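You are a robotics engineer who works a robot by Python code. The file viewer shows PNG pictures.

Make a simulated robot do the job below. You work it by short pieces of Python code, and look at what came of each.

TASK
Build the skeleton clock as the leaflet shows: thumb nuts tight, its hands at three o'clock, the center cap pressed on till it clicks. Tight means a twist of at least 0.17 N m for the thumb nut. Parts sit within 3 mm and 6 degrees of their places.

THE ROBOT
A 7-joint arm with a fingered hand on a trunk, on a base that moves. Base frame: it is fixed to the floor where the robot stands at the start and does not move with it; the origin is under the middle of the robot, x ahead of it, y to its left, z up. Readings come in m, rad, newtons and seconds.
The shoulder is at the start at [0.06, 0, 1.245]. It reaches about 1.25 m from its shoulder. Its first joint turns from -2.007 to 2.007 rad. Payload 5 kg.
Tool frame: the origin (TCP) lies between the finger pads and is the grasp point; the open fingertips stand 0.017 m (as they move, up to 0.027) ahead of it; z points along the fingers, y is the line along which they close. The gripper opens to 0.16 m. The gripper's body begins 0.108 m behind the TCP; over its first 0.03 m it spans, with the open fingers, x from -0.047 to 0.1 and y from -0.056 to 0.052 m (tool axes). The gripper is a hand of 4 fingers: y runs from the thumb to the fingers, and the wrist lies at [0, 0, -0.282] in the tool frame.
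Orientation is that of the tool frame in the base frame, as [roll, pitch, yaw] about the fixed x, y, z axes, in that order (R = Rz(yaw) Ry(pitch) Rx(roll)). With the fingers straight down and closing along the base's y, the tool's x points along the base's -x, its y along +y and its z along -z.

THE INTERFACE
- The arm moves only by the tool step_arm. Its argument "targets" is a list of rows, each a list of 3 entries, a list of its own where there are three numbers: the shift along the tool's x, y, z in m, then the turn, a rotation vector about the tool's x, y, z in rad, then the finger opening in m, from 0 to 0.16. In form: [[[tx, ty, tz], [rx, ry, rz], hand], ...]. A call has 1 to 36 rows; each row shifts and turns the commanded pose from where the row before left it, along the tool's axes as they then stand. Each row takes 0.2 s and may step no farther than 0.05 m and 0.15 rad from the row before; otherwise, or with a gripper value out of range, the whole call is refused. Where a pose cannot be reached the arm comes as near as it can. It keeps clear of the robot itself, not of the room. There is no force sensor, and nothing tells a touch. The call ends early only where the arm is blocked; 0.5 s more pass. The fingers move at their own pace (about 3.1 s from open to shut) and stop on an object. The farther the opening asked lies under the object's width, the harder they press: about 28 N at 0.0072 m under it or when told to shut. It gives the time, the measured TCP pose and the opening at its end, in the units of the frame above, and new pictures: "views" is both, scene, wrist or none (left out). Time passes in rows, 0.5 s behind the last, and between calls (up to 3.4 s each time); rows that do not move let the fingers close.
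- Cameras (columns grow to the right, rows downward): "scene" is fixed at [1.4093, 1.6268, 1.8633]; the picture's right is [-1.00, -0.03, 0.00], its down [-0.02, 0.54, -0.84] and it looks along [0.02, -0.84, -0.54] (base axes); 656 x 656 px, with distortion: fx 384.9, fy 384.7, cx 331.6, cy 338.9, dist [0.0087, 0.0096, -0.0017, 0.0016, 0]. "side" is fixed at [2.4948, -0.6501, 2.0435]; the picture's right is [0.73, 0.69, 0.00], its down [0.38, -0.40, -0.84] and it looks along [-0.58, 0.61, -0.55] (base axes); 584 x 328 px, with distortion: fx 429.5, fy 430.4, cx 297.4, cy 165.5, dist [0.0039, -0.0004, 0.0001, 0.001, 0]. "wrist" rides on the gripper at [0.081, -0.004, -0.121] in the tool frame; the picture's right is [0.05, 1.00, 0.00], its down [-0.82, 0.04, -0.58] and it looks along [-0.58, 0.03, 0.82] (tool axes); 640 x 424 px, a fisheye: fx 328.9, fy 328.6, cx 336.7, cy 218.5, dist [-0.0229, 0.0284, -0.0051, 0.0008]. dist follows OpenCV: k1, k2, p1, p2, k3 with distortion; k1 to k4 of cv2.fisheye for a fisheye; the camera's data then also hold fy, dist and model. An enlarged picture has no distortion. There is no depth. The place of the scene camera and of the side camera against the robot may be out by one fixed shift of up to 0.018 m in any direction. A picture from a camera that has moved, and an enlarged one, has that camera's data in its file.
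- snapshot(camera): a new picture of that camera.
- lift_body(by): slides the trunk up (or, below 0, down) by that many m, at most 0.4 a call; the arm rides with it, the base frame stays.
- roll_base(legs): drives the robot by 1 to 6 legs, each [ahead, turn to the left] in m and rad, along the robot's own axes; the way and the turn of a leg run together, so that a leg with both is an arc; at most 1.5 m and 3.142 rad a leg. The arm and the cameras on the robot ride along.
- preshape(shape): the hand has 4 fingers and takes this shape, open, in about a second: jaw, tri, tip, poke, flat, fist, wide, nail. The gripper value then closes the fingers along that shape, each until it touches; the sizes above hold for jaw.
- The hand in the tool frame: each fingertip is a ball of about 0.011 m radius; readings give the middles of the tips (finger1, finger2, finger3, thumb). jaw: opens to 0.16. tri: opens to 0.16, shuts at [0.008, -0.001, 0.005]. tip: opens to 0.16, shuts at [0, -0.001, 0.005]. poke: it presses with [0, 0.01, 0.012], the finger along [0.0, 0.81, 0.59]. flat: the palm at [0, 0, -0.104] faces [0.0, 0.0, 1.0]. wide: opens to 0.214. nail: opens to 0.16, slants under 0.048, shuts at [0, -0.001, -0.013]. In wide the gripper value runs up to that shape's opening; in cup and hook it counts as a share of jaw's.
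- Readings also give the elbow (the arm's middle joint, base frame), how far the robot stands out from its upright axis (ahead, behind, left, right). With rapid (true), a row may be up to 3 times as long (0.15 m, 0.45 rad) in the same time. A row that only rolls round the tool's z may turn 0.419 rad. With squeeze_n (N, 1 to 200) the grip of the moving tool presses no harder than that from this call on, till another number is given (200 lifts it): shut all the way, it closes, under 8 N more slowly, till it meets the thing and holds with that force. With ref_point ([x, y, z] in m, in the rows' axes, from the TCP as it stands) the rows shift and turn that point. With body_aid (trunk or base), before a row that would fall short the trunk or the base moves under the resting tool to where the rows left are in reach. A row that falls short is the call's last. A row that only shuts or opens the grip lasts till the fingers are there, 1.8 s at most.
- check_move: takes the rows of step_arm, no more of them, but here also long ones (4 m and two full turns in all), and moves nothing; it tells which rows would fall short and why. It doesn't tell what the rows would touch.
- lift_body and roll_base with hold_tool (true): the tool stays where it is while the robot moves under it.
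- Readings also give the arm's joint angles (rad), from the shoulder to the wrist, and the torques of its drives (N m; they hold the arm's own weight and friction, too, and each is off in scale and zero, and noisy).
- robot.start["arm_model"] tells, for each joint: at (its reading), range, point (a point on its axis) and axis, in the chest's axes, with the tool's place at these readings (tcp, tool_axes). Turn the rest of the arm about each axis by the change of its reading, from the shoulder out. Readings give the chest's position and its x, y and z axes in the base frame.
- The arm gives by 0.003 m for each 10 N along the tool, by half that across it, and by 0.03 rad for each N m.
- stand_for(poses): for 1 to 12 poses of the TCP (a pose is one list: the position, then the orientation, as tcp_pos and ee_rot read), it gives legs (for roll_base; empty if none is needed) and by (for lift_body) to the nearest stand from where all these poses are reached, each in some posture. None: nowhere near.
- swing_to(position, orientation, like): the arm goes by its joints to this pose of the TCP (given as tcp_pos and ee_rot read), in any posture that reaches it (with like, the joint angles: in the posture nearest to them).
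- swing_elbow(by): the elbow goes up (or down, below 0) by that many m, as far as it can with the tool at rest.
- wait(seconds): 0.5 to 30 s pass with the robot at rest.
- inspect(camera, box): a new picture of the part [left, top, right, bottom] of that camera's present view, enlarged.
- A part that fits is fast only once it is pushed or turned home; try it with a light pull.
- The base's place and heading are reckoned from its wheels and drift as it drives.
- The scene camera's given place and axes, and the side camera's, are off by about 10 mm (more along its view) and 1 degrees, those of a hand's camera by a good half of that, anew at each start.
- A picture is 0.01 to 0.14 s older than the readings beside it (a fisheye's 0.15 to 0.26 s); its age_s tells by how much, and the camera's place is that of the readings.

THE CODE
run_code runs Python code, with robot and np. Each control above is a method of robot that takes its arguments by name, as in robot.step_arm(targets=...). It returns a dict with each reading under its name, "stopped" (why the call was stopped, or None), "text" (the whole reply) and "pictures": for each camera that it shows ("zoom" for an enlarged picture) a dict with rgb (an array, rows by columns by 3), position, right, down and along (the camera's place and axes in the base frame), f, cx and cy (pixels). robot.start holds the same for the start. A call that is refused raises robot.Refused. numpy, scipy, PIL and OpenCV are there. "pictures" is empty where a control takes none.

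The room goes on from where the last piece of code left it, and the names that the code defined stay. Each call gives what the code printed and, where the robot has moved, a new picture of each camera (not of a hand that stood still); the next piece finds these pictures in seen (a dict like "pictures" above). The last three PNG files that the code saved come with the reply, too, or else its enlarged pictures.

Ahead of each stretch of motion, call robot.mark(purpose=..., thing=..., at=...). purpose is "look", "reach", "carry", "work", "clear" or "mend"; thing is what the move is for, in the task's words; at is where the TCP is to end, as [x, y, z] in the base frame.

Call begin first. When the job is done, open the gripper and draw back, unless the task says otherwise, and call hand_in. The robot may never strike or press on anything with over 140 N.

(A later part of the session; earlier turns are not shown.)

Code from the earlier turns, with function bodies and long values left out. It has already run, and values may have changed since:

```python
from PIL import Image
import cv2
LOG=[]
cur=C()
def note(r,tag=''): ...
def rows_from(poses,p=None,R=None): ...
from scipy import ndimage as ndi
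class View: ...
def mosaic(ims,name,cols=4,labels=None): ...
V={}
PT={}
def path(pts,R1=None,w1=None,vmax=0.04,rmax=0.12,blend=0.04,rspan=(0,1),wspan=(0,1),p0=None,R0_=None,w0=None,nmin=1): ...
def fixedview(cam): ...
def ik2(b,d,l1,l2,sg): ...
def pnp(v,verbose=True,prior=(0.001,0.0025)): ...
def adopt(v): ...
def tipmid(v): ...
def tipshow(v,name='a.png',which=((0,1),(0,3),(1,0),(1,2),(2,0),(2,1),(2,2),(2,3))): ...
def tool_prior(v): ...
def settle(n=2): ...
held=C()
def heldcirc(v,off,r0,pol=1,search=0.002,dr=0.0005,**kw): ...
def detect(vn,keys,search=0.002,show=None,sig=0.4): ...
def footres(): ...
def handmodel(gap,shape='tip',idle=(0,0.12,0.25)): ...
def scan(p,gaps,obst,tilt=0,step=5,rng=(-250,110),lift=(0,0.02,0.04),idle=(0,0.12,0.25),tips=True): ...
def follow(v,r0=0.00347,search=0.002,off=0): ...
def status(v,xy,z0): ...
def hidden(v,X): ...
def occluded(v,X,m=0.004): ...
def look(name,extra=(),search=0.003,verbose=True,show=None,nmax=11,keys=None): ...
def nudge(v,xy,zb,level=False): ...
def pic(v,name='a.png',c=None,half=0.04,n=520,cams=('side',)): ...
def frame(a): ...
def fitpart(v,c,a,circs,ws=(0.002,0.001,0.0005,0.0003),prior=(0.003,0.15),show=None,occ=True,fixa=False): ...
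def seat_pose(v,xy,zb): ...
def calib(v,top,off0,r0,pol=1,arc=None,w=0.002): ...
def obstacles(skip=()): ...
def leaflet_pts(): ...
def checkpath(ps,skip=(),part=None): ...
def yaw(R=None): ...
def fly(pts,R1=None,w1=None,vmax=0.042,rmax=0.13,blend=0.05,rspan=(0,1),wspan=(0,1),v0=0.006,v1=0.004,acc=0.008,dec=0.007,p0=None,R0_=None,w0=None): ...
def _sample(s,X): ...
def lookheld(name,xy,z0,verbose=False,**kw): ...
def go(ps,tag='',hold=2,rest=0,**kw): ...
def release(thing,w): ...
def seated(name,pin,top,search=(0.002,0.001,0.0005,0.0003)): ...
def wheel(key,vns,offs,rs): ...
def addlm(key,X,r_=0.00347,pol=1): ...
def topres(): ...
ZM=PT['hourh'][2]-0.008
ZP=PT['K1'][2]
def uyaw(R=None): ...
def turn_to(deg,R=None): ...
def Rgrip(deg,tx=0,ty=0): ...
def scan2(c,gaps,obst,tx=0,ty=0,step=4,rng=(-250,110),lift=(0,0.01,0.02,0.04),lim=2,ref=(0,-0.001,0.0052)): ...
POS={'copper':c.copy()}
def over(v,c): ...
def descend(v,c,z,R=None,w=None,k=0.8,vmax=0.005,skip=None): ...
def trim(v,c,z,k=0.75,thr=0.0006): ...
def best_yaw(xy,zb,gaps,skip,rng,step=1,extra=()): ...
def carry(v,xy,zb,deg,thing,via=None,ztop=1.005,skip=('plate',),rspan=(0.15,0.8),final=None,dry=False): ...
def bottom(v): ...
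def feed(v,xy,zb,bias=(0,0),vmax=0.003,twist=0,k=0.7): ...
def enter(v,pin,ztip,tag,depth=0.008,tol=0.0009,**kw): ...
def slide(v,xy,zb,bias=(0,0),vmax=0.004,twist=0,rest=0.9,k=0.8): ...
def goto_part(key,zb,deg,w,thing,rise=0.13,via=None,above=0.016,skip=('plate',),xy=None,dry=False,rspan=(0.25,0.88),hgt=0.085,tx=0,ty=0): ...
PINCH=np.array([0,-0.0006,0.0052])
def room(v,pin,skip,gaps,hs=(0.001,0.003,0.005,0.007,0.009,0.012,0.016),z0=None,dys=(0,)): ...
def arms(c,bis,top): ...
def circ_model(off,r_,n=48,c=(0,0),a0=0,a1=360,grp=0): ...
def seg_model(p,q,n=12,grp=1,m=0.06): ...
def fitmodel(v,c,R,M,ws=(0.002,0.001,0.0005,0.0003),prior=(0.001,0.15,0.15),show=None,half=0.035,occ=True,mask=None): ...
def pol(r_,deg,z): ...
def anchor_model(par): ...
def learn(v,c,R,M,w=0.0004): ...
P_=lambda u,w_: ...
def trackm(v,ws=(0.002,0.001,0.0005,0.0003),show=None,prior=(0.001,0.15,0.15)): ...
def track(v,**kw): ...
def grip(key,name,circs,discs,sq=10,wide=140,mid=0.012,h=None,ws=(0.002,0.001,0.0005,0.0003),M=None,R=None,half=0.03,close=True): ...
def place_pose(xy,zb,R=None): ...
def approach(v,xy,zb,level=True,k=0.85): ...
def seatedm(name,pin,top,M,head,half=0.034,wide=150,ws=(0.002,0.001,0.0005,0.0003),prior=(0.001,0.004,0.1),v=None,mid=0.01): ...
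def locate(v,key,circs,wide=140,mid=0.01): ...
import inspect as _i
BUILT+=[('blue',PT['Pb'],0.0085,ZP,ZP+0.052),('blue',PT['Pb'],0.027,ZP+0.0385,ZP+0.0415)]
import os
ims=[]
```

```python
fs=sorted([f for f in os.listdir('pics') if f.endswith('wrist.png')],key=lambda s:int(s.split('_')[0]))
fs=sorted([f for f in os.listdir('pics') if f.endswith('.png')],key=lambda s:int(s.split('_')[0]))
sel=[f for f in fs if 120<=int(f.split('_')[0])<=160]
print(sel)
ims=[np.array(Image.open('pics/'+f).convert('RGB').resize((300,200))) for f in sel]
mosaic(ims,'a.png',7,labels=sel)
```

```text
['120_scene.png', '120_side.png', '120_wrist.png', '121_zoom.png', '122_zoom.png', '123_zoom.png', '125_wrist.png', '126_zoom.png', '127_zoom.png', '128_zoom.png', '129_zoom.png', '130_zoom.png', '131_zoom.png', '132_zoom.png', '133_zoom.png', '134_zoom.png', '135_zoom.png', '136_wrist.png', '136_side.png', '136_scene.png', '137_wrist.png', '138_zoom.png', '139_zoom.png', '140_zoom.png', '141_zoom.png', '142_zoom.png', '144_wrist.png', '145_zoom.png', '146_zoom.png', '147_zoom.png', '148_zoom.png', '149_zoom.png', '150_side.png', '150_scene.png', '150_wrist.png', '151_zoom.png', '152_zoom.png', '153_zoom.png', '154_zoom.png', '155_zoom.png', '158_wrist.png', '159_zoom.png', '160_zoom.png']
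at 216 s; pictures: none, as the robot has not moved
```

View /workdir/runs/start0/a.png

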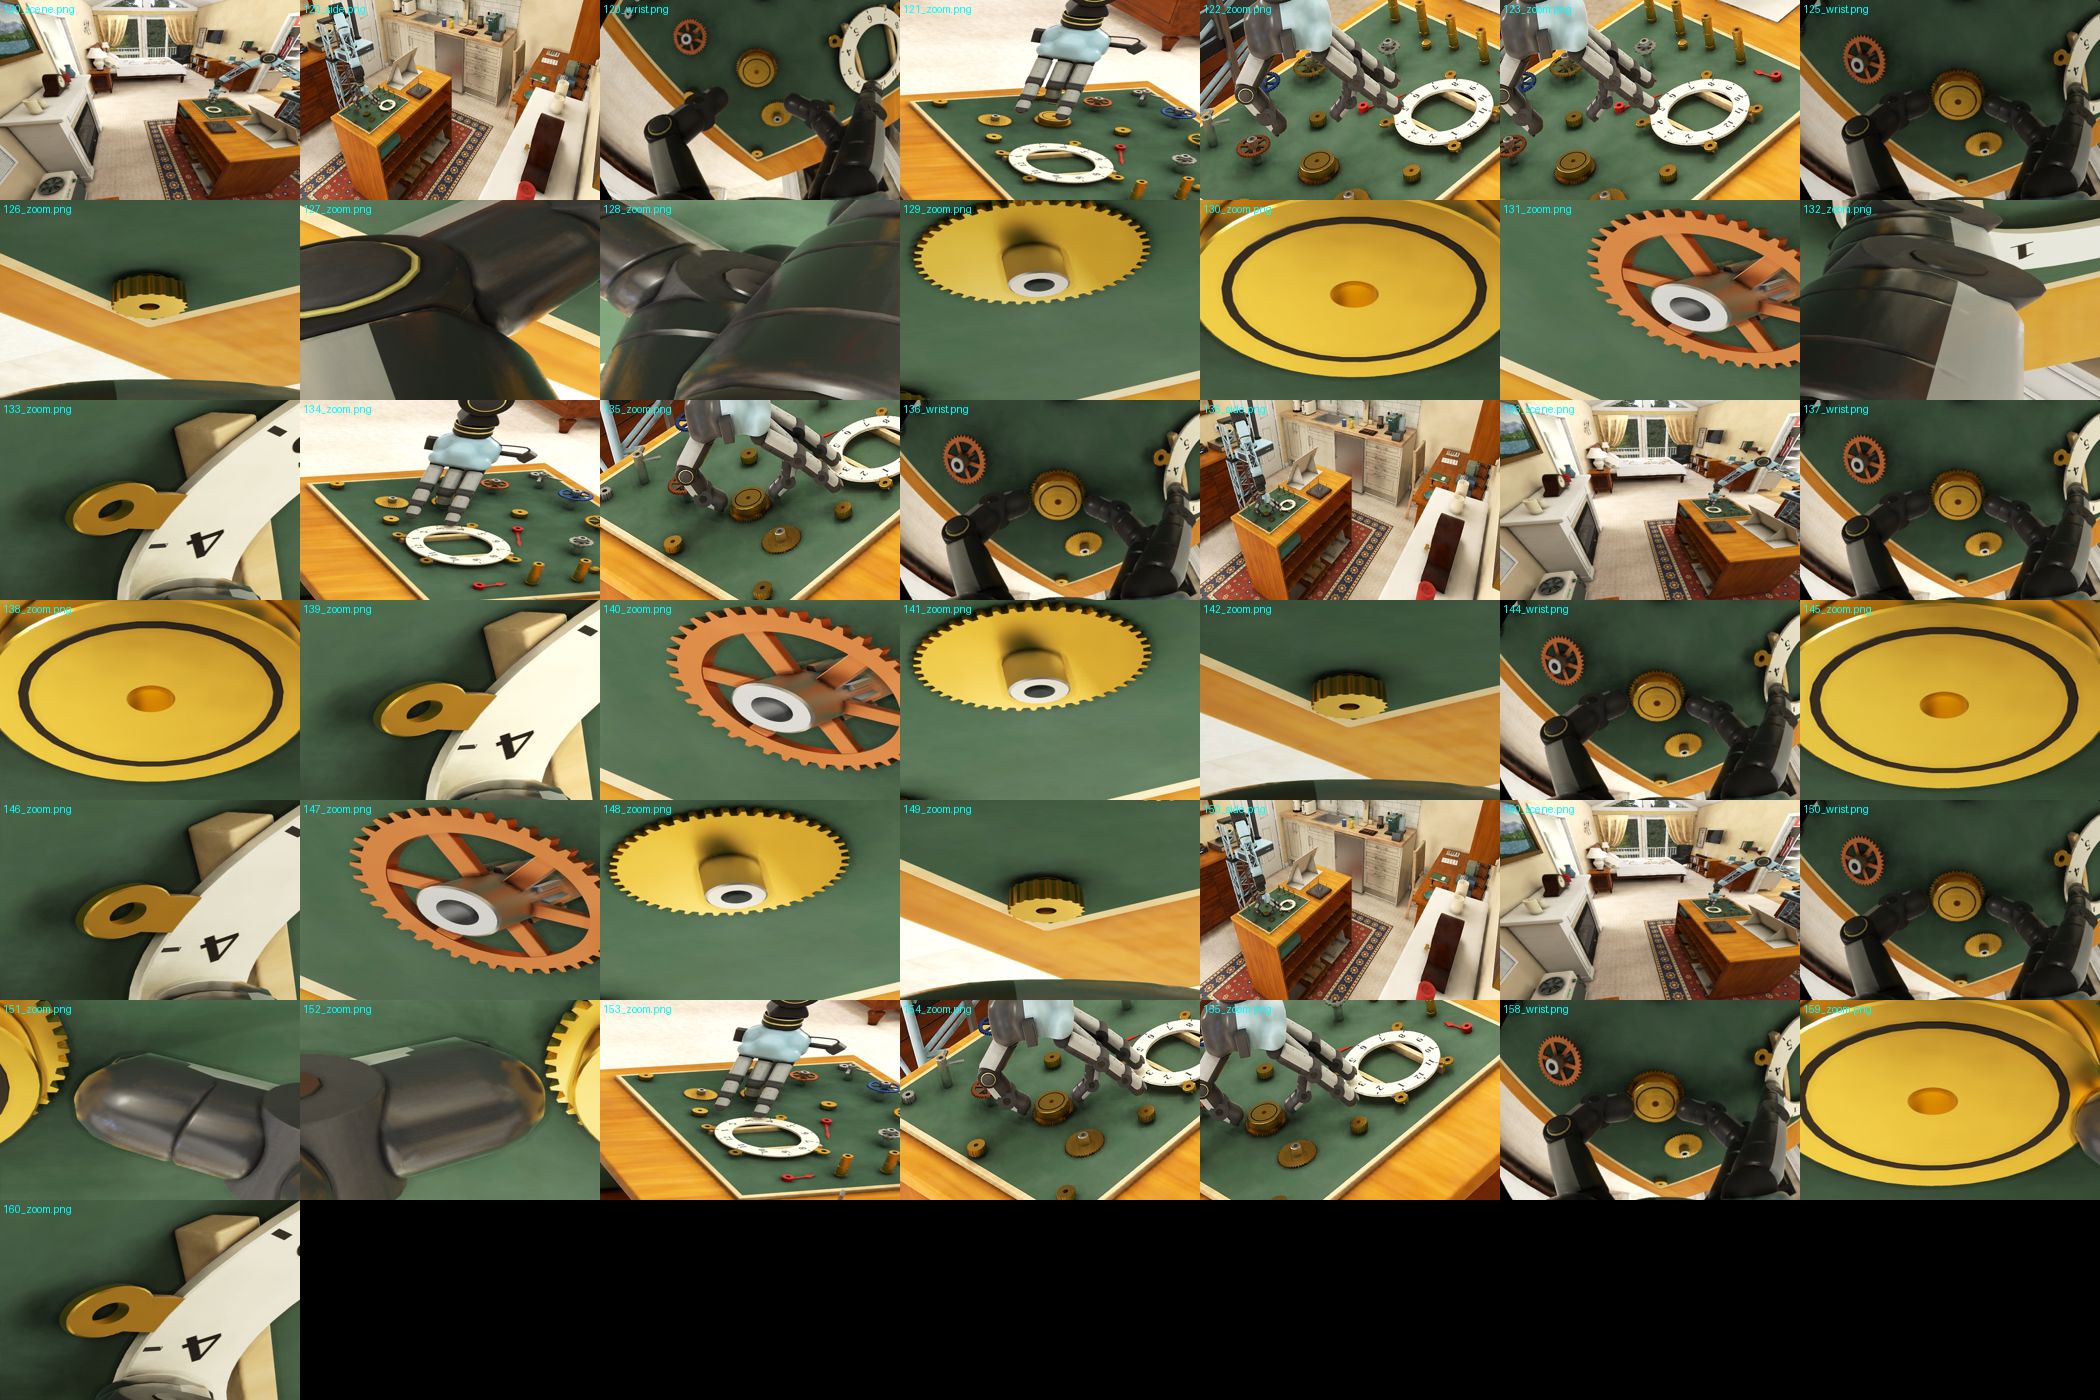

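```python
sel=[f for f in fs if 160<int(f.split('_')[0])<=166]
print(sel)
ims=[]
for f in ['151_zoom.png','152_zoom.png','154_zoom.png','135_zoom.png']+[s for s in sel if 'zoom' in s]:
    im=Image.open('pics/'+f).convert('RGB');s=680/max(im.size);ims.append(np.array(im.resize((int(im.width*s),int(im.height*s)),Image.LANCZOS)))
mosaic(ims,'b.png',3)
```

```text
['161_zoom.png', '162_zoom.png', '163_zoom.png', '164_zoom.png', '165_zoom.png', '166_side.png', '166_scene.png', '166_wrist.png']
at 216 s; pictures: none, as the robot has not moved
```

View /workdir/runs/start0/b.png

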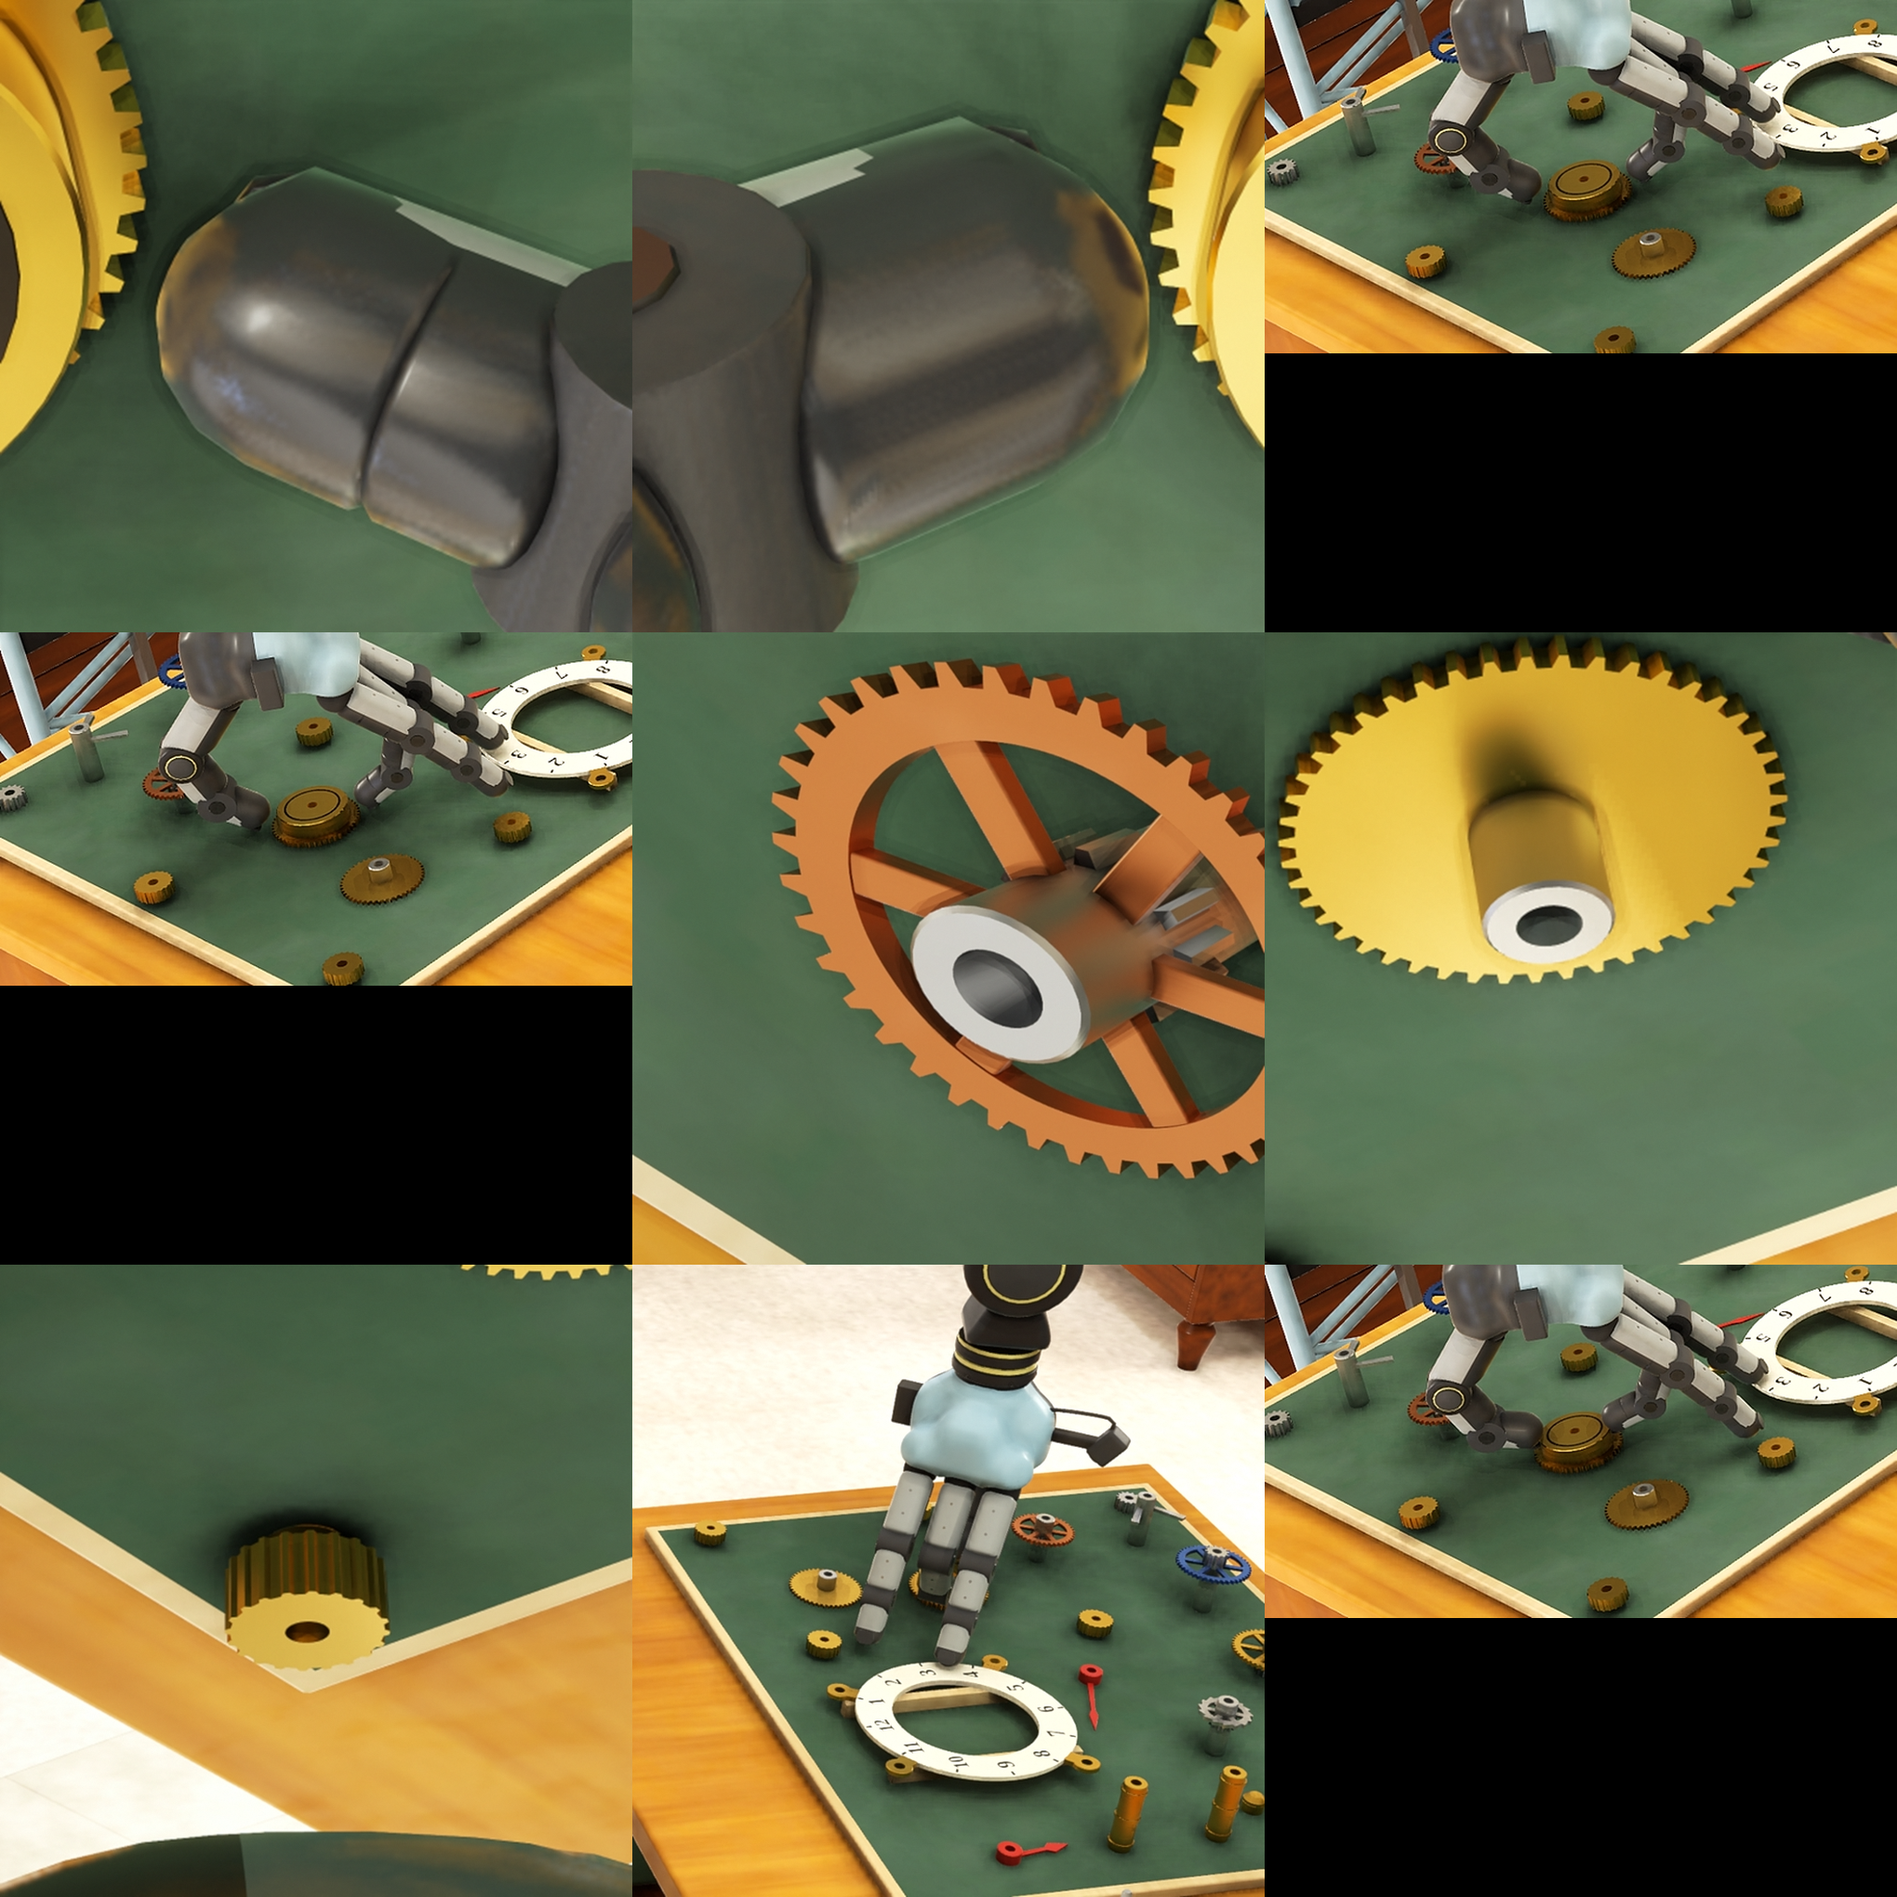

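```python
f=fixedview('side')
for x in (0.62,0.8,0.98):
    for y in (-0.1,0.1,0.3): f.shoot(np.array([x,y,ZM]))
C0=np.array([0.79,0.11,ZM]);res=0.0005
im=f.top(C0,0.32,res).copy();n=im.shape[0]
def tp(X): return (int(round((n-1)/2-(X[1]-C0[1])/res)),int(round((n-1)/2-(X[0]-C0[0])/res)))
for x in np.arange(0.5,1.11,0.1):
    for y in np.arange(-0.2,0.41,0.1):
        cv2.drawMarker(im,tp((x,y)),(0,255,255),0,10);cv2.putText(im,'%.1f,%.1f'%(x,y),tp((x,y)),0,0.4,(0,255,255))
for k in ('center','copper','escape','anchor','blue','barrel','pinion','hourw','cap','nA','nB','nC','nD','p1','p2','p3','p4','minh','hourh'): cv2.circle(im,tp(PT[k]),3,(255,0,255),-1)
Image.fromarray(im).save('a.png')
```

```text
at 216 s; pictures: a.png
```

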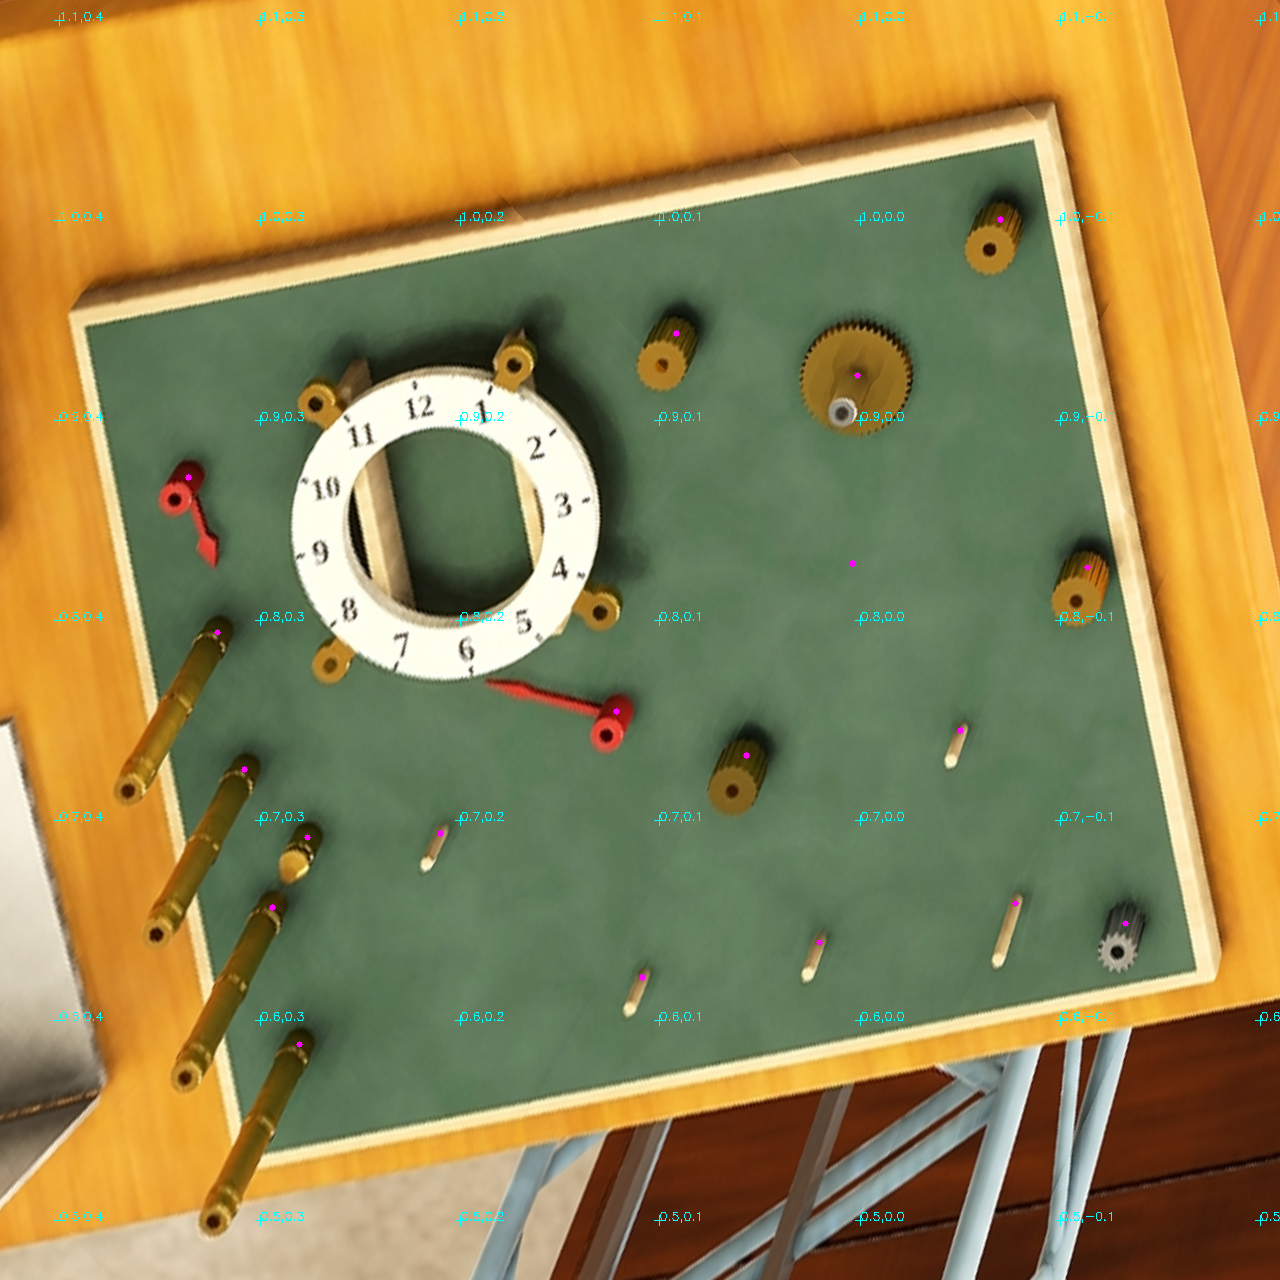

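```python
BUILT+=[('peg',PT[k].copy(),0.003,ZM,ZM+h_) for k,h_ in (('center',0.013),('copper',0.013),('escape',0.013),('blue',0.013),('anchor',0.021))]
handmodel_tip=handmodel;MODE='tip'
def handmodel(gap,shape=None,idle=(0,0.12,0.25)):
    if (shape or MODE)!='nail' or gap>0.065: return handmodel_tip(gap,idle=idle)
    s=np.clip((0.065-gap)/0.017,0,1);out=[]
    def chain(x,pts,rs,g):
        for i in range(len(pts)-1):
            for t in np.linspace(0,1,9): out.append([x,*(pts[i]+(pts[i+1]-pts[i])*t),rs[i]+(rs[i+1]-rs[i])*t,g if i==len(pts)-2 else 1])
    for sg,al,b,l1,rt,z_,rs in ((1,np.radians(35+35*s),np.array([0.04,-0.112]),0.063,0.011,0.0065-0.019*s,[0.013,0.0135,0.012,0.011]),(-1,np.radians(12+58*s),np.array([-0.04,-0.112]),0.060,0.013,0.004-0.0177*s,[0.014,0.015,0.014,0.013])):
        t=np.array([sg*(gap/2+rt),z_]);d=t+0.024*np.array([sg*np.sin(al),-np.cos(al)])
        chain(0,[b,ik2(b,d,l1,0.041,sg),d,t],rs,0)
    return np.concatenate([np.array(out),handmodel_tip(gap,idle=idle)[0][54:]]),-0.013
PINCH_TIP=np.array(PINCH);PINCH_NAIL=np.array([0,-0.001,-0.013])
adopt(V['u7'])
robot.mark(purpose='clear',thing='blue wheel',at=list(cur.p+[0,-0.03,0.115]))
ps=fly([cur.p+[0,0,0.085],cur.p+[-0.02,-0.06,0.115]],None,0.075,wspan=(0.55,1),v0=0.006,v1=0.012,blend=0.03);checkpath(ps,['plate','blue'])
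r=go(ps,'up',hold=0)
r=note(robot.preshape(shape='nail'),'preshape');cur.w=0.16;MODE='nail';PINCH=PINCH_NAIL
R=Rgrip(-76);g=np.r_[PT['pinion'][:2],ZM+0.014]-R@PINCH
ps=fly([[0.76,0.12,1.01],g+[0,0,0.09],g+[0,0,0.018]],turn_to(-76,R),0.030,rspan=(0.05,0.8),wspan=(0,0.1),v0=0.01)
checkpath(ps,['plate']);txt=robot.check_move(targets=rows_from(ps[:36]))['text'].split('\n')[0];print(txt)
if 'every row' in txt:
    robot.mark(purpose='reach',thing='cannon pinion',at=list(g))
    r=go(ps,'to pinion',hold=0,rest=1.3);print(r['fingertips'])
    v=look('n0',extra=[PT['pinion']]);f_=np.array(v.read['fingertips'])@v.tR.T+v.tp
    v.shoot(PT['pinion'],120);v.shoot(f_[[1,3]].mean(0),140)
    f=fixedview('side');c_=f_[[1,3]].mean(0)-[0,0,0.008];f.shoot(c_)
    mosaic([v.virt(c_,0.04,780),f.virt(c_,0.04,780)],'a.png')
```

```text
rows 7 least clearance mm 8.4 P1 row 0 leaflet 135
t 218.0 tcp [0.8876 0.4572 1.0287] err mm [-0.3  2.8  1.7] rot err mrad [-3.9  2.9  2. ] w 0.0739 tq [-0.26, -43.35, -7.82, -12.93, -0.22, 0.18, 0.11]
rows 21 least clearance mm 4.5 mat row 20 leaflet 99
every row is in reach
t 225.0 tcp [ 0.648  -0.1324  0.8733] err mm [-1.4 -0.   2.4] rot err mrad [-5.2  0.3  0.9] w 0.0306 tq [-0.22, -38.67, -2.33, -7.5, 0.05, 0.18, 0.09]
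[[0.0298, 0.1225, -0.0129], [0.0, 0.0249, -0.0122], [-0.0301, 0.1224, -0.0131], [-0.0001, -0.0274, -0.0142]]
n0 pnp {'pinion': 0.0} 
  true-read [-0.3  0.  -0.1  0.   0.   0. ] sd [0.2  0.51 0.85 2.5  2.5  2.5 ] 
  true [ 0.6473 -0.133   0.8739] true-cmd [-2.11 -0.6   3.02 -4.03 -0.2   0.54]
at 225 s; pictures: scene, wrist, side, a.png
```

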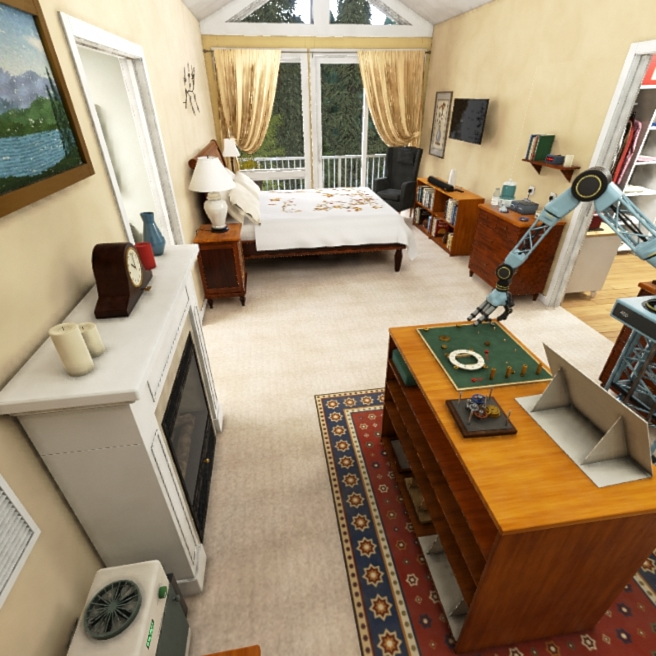

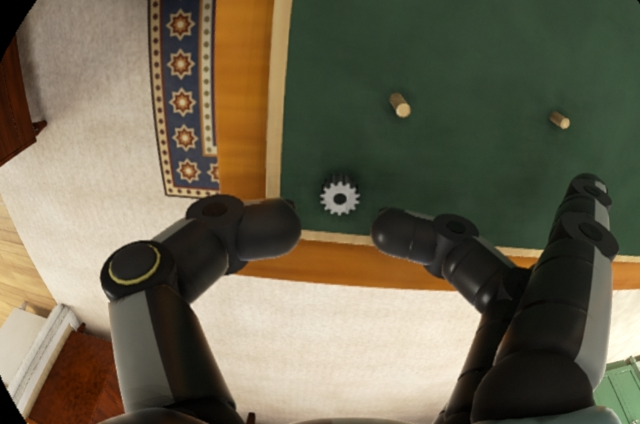

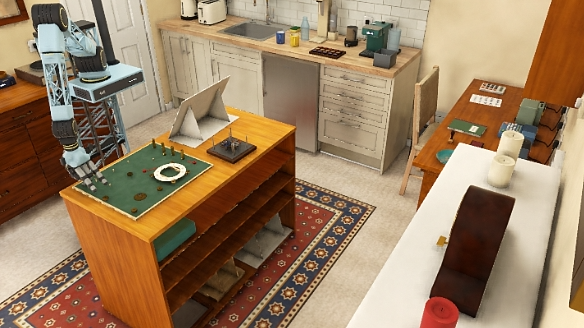

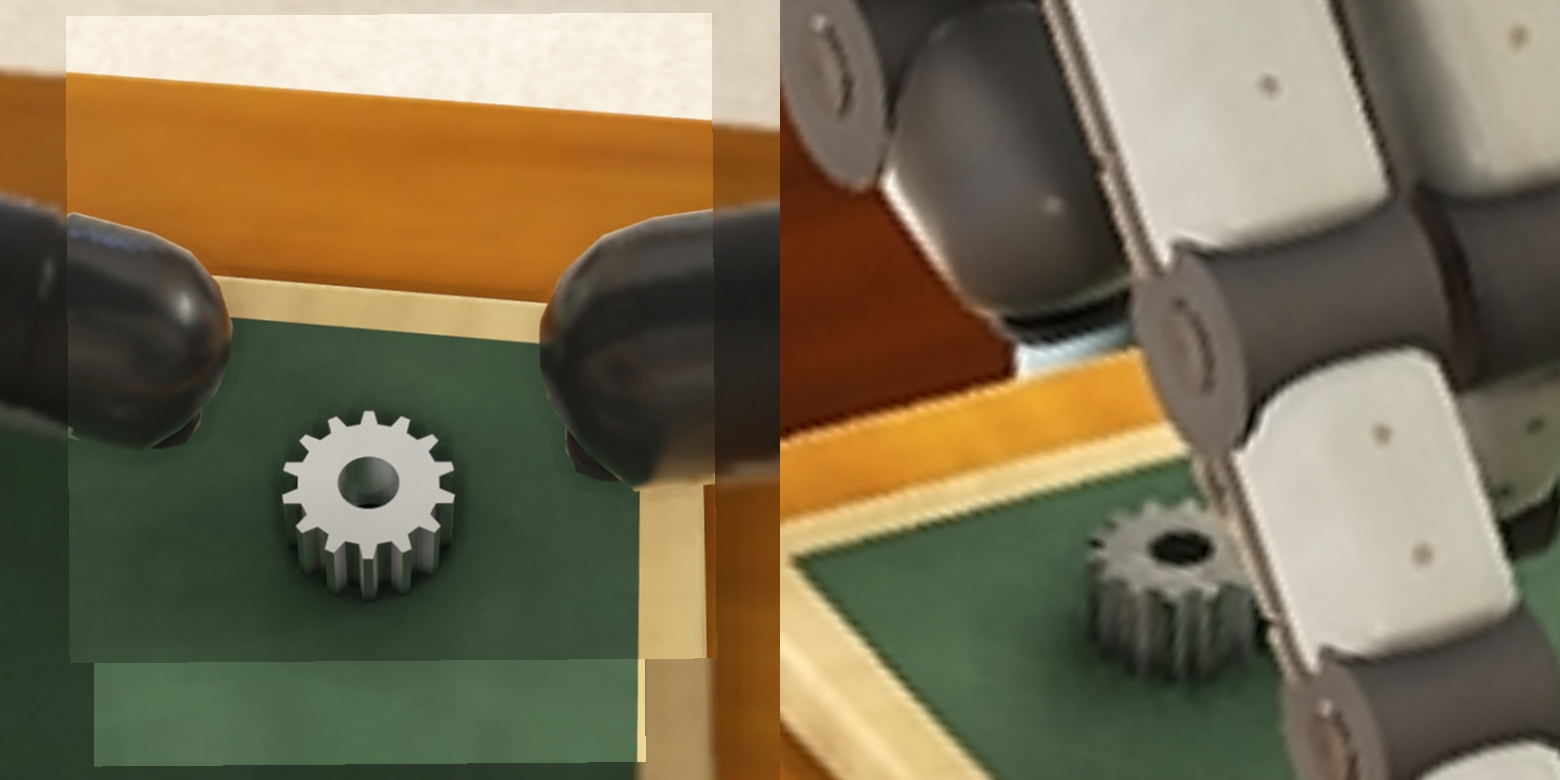

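```python
def outline(v,c,half,fn,res=0.00005,step=6,grp=1,show=None,inner=False,sm=1.5):
    """edge model (in the part's level, world axes) from a mask of the top view"""
    im=v.top(c,half,res);m=fn(im.astype(float));m=ndi.gaussian_filter(m.astype(float),sm)>0.5
    cs,hi=cv2.findContours(m.astype(np.uint8),cv2.RETR_CCOMP,cv2.CHAIN_APPROX_NONE);n=im.shape[0]
    cs=sorted(cs,key=cv2.contourArea,reverse=True)[:2 if inner else 1];out=[];im=im.copy()
    for q in cs:
        q=q[:,0].astype(float);P=np.stack([((n-1)/2-q[:,1])*res,((n-1)/2-q[:,0])*res,0*q[:,0]],1);P=ndi.gaussian_filter1d(P,2,axis=0,mode='wrap')
        T=np.roll(P,-4,0)-np.roll(P,4,0);T/=np.linalg.norm(T,axis=1)[:,None];st=(np.roll(T,4,0)*np.roll(T,-4,0)).sum(1)>0.93
        ii=[i for i in range(0,len(P),step) if st[i]];out.append(np.c_[P[ii],T[ii],np.full(len(ii),grp)])
        for i in ii: cv2.circle(im,(int(q[i,0]),int(q[i,1])),1,(255,0,255),-1)
    if show is not None: show.append(im)
    return np.concatenate(out)
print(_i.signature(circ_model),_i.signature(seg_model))
v=V['n0'];sh=[]
c=locate(v,'pinion',[(0,0.00347,1,None)],wide=0)
im=v.top(c,0.012,0.00005);print(im[240,140],im[240,20],im[400,240],im[455,240])
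Mo=outline(v,c,0.012,lambda I:I[...,0]>0.78*I[240,140,0],show=sh)
rr=np.hypot(Mo[:,0],Mo[:,1]);print(len(Mo),np.percentile(rr,[2,10,50,90,98])*1e3)
Mp=np.concatenate([circ_model(0.00347),learn(v,c,np.eye(3),Mo,w=0.0002)]) if 0 else None
mosaic(sh,'a.png');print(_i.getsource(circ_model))
```

```text
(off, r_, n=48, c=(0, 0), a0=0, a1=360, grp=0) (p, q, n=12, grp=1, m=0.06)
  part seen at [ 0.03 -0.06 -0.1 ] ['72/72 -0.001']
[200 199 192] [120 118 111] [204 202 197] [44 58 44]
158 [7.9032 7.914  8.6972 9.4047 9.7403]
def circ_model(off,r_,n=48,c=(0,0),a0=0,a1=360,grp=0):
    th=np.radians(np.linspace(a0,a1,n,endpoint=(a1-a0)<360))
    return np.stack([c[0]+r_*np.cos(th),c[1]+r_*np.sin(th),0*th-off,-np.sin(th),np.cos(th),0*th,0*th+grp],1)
at 225 s; pictures: a.png
```

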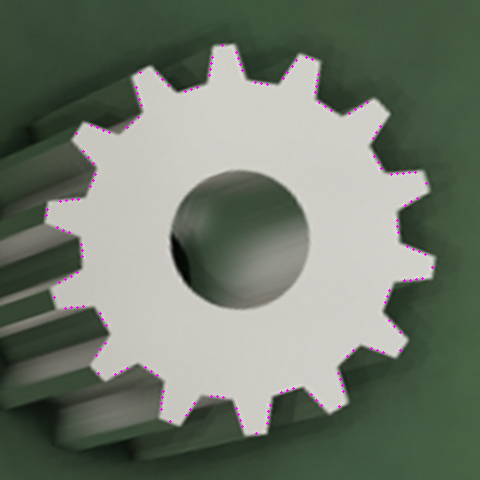

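```python
Mp=np.concatenate([circ_model(0,0.00347),learn(v,c,np.eye(3),Mo,w=0.00015)])
POS['pinion']=c.copy()
over(v,c)
r=descend(v,c,ZM+0.0005+0.013,R=Rgrip(-76),w=0.026)
def lookpart(name,key,M,R0_=None,half=0.02,wide=110,cams=('side','scene'),show=True,prior=(0.001,0.003,0.1)):
    c0=POS.get(key,PT[key]);v=look(name,extra=[c0],verbose=False);v.shoot(c0,wide);sh=[]
    c,R,info=fitmodel(v,c0,np.eye(3) if R0_ is None else R0_,M,show=sh,half=half,prior=prior)
    print('  part seen at',np.round((c-c0)*1e3,2),info,'landmarks',len(v.obs),'tcp over mat',round((v.tp[2]-ZM)*1e3,2),'tcp over part top',round((v.tp[2]-c[2])*1e3,2));over(v,c)
    for cam in cams:
        f=fixedview(cam);f.shoot(c);sh.append(f.virt(c,0.035,620))
    mosaic(sh,'a.png',3);return v,c,R
v,c,Rp=lookpart('n1','pinion',Mp,half=0.025,cams=('side',))
```

```text
part off the pinch (tool x,y) mm [-0.05  2.19] pinch over top 25.71 balls (read) over top [24.9 26.9] tilt [ 0.2 -4. ]
t 228.0 tcp [ 0.6519 -0.1326  0.8536] err mm [ 2.9 -0.1  1.2] rot err mrad [-3.3  0.8  0.9] w 0.0263 tq [-0.52, -39.57, -2.42, -7.25, 0.04, 0.19, 0.08]
  part seen at [ 0.06 -0.22 -0.29] ['48/48', '158/158'] landmarks 1 tcp over mat 0.93 tcp over part top -8.1
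part off the pinch (tool x,y) mm [ 0.16 -1.87] pinch over top 4.9 balls (read) over top [4.  6.2] tilt [-0.3 -2.7]
at 228 s; pictures: scene, wrist, side, a.png
```

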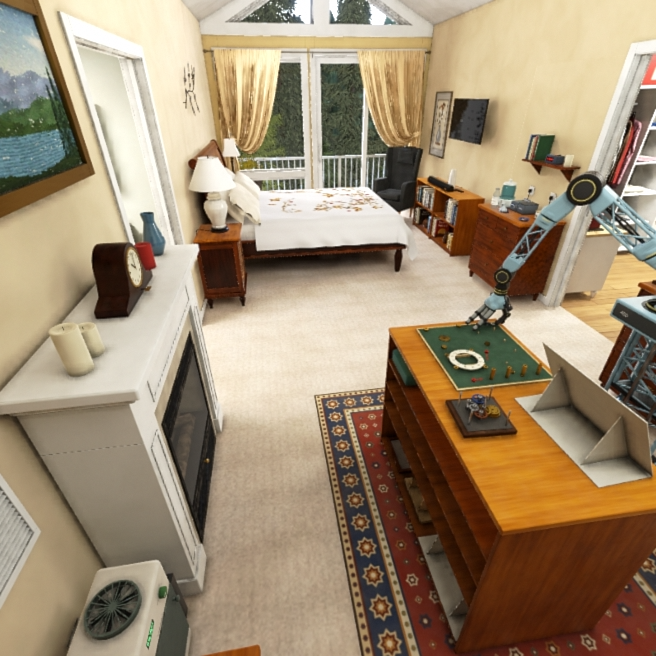

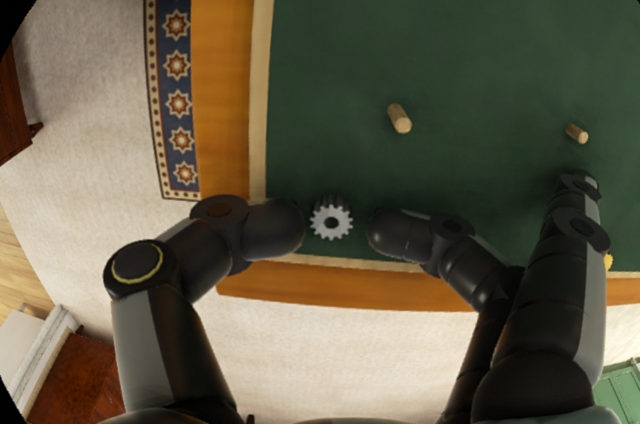

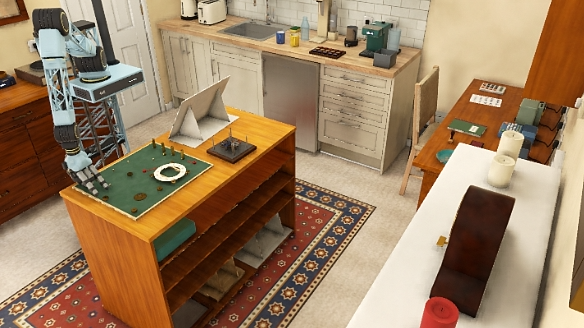

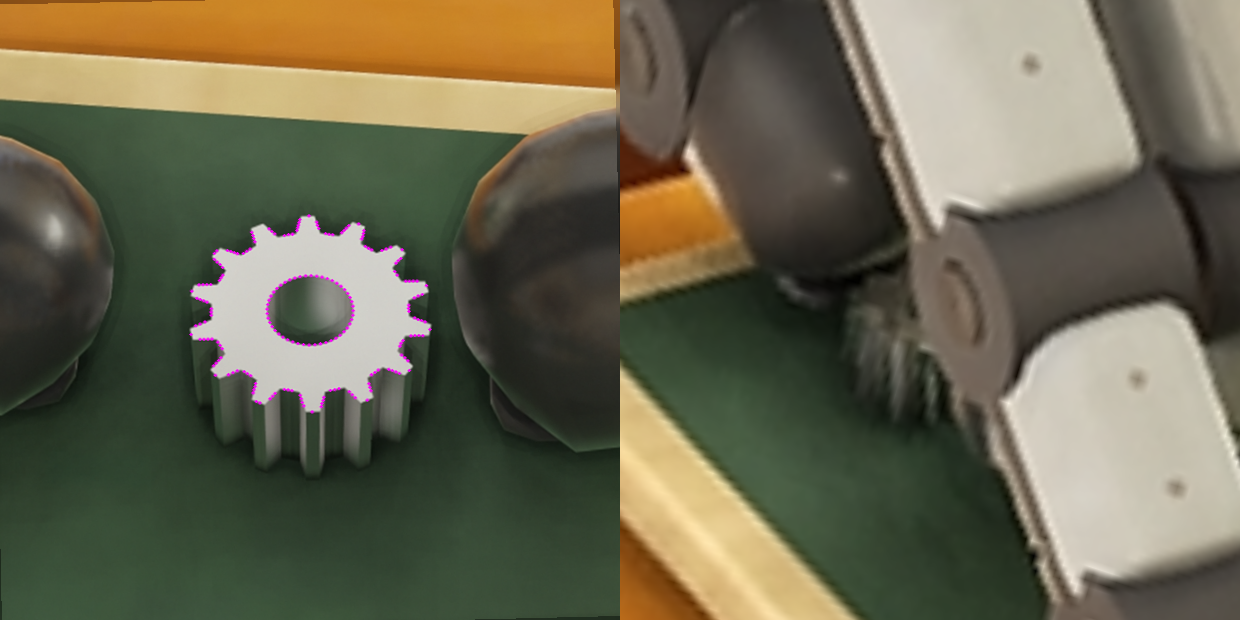

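```python
POS['pinion']=c.copy()
trim(v,c,cur.p[2]*0+v.tp[2]+0.013-0.0014,k=0.6)
v=grip('pinion','n2',None,[],sq=5,wide=110,mid=0.002,h=0.0095,M=Mp,R=Rp,half=0.025)
print('tcp over mat',(v.tp[2]-ZM)*1e3)
```

```text
t 229.2 tcp [ 0.6484 -0.1329  0.8519] err mm [-1.9 -0.3  0.5] rot err mrad [-2.5  0.   0.7] w 0.0263 tq [-0.36, -39.55, -2.22, -7.09, 0.05, 0.2, 0.08]
t 231.3 tcp [ 0.6496 -0.1325  0.8533] err mm [-0.7  0.1  1.9] rot err mrad [ 2.8 -9.1 -2.3] w 0.0096 tq [0.63, -36.17, -4.14, -5.05, -0.2, 0.41, 0.03]
[[0.0295, 0.112, -0.0049], [-0.0007, 0.0139, -0.0123], [-0.0304, 0.1129, -0.005], [0.0004, -0.0189, -0.0141]]
  held: moved [-0.37 -0.99 -0.76] turned mrad [ -0.5   4.  -99.4] ['48/48', '71/73'] heading 5.67
bottom off axis mm [-0.89 -0.56] height over seat 0.28 tilt mrad [ 0.7 -4.2]
  top in tool [ 0.36 -2.13 -7.93]
tcp over mat 1.8632669228401122
at 231 s; pictures: scene, wrist, side, a.png
```

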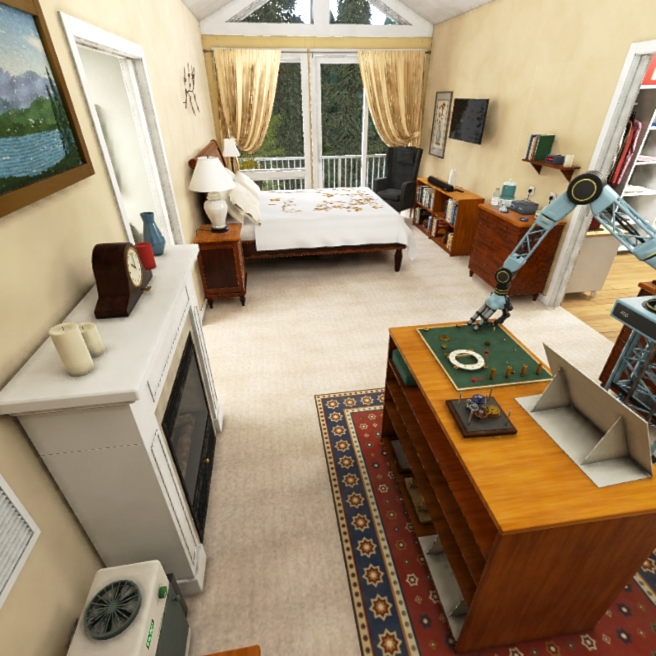

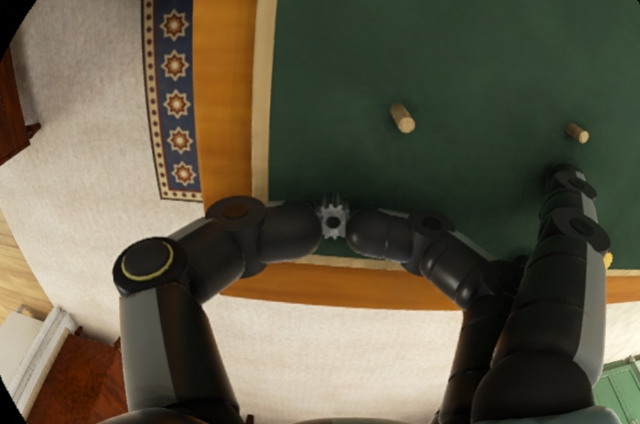

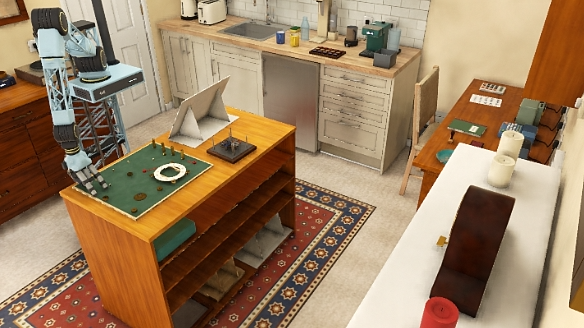

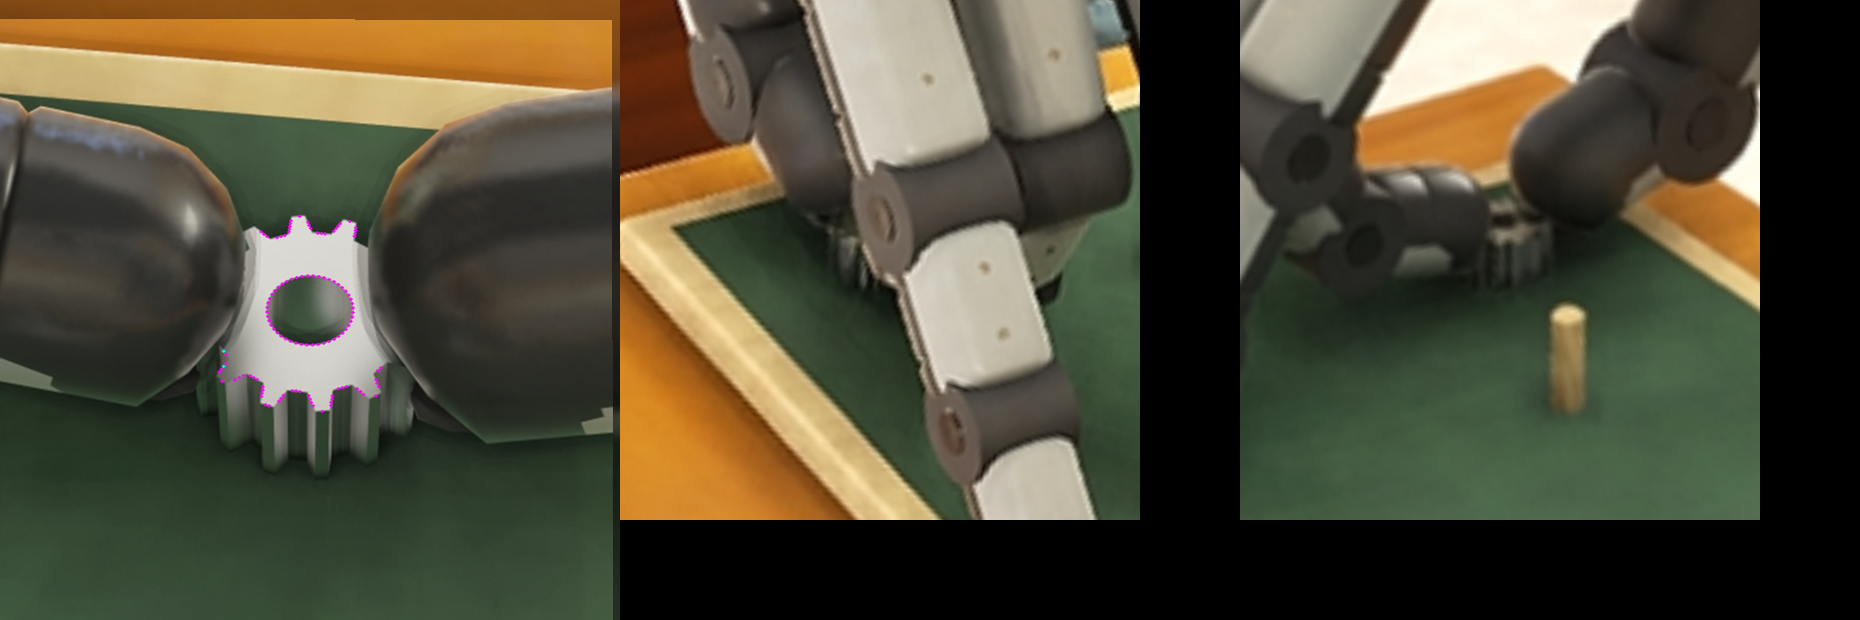

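```python
adopt(v);cur.R=Rgrip(-76)
robot.mark(purpose='carry',thing='cannon pinion',at=list(np.r_[PT['Pc'][:2],ZP+0.04]))
r=go(path([cur.p+[0,0,0.018]],vmax=0.006),'lift',hold=0,rest=1.2);print(r['fingertips'])
v=lookheld('n3',POS['pinion'],ZM);print(np.round(held.c*1e3,2),np.round(held.a*1e3))
```

```text
t 233.8 tcp [ 0.6495 -0.1322  0.8691] err mm [-0.4  1.1 -2.6] rot err mrad [-3.5  1.8 -0.1] w 0.008 tq [-0.41, -39.32, -2.7, -7.7, 0.06, 0.21, 0.08]
[[0.0304, 0.1053, -0.0002], [-0.0003, 0.013, -0.012], [-0.0304, 0.1005, 0.0001], [0.0004, -0.0189, -0.0141]]
  held: moved [ 0.11 -0.4   1.27] turned mrad [-12.    0.8 -13.9] ['48/48', '72/72'] heading 6.56
bottom off axis mm [-2.35 -0.42] height over seat 14.95 tilt mrad [-0.5 -5.5]
  landmarks 0 top off axis [-2.35 -0.48]
[ 0.47 -2.53 -6.66] [   -8.    -4. -1000.]
at 234 s; pictures: scene, wrist, side, a.png
```

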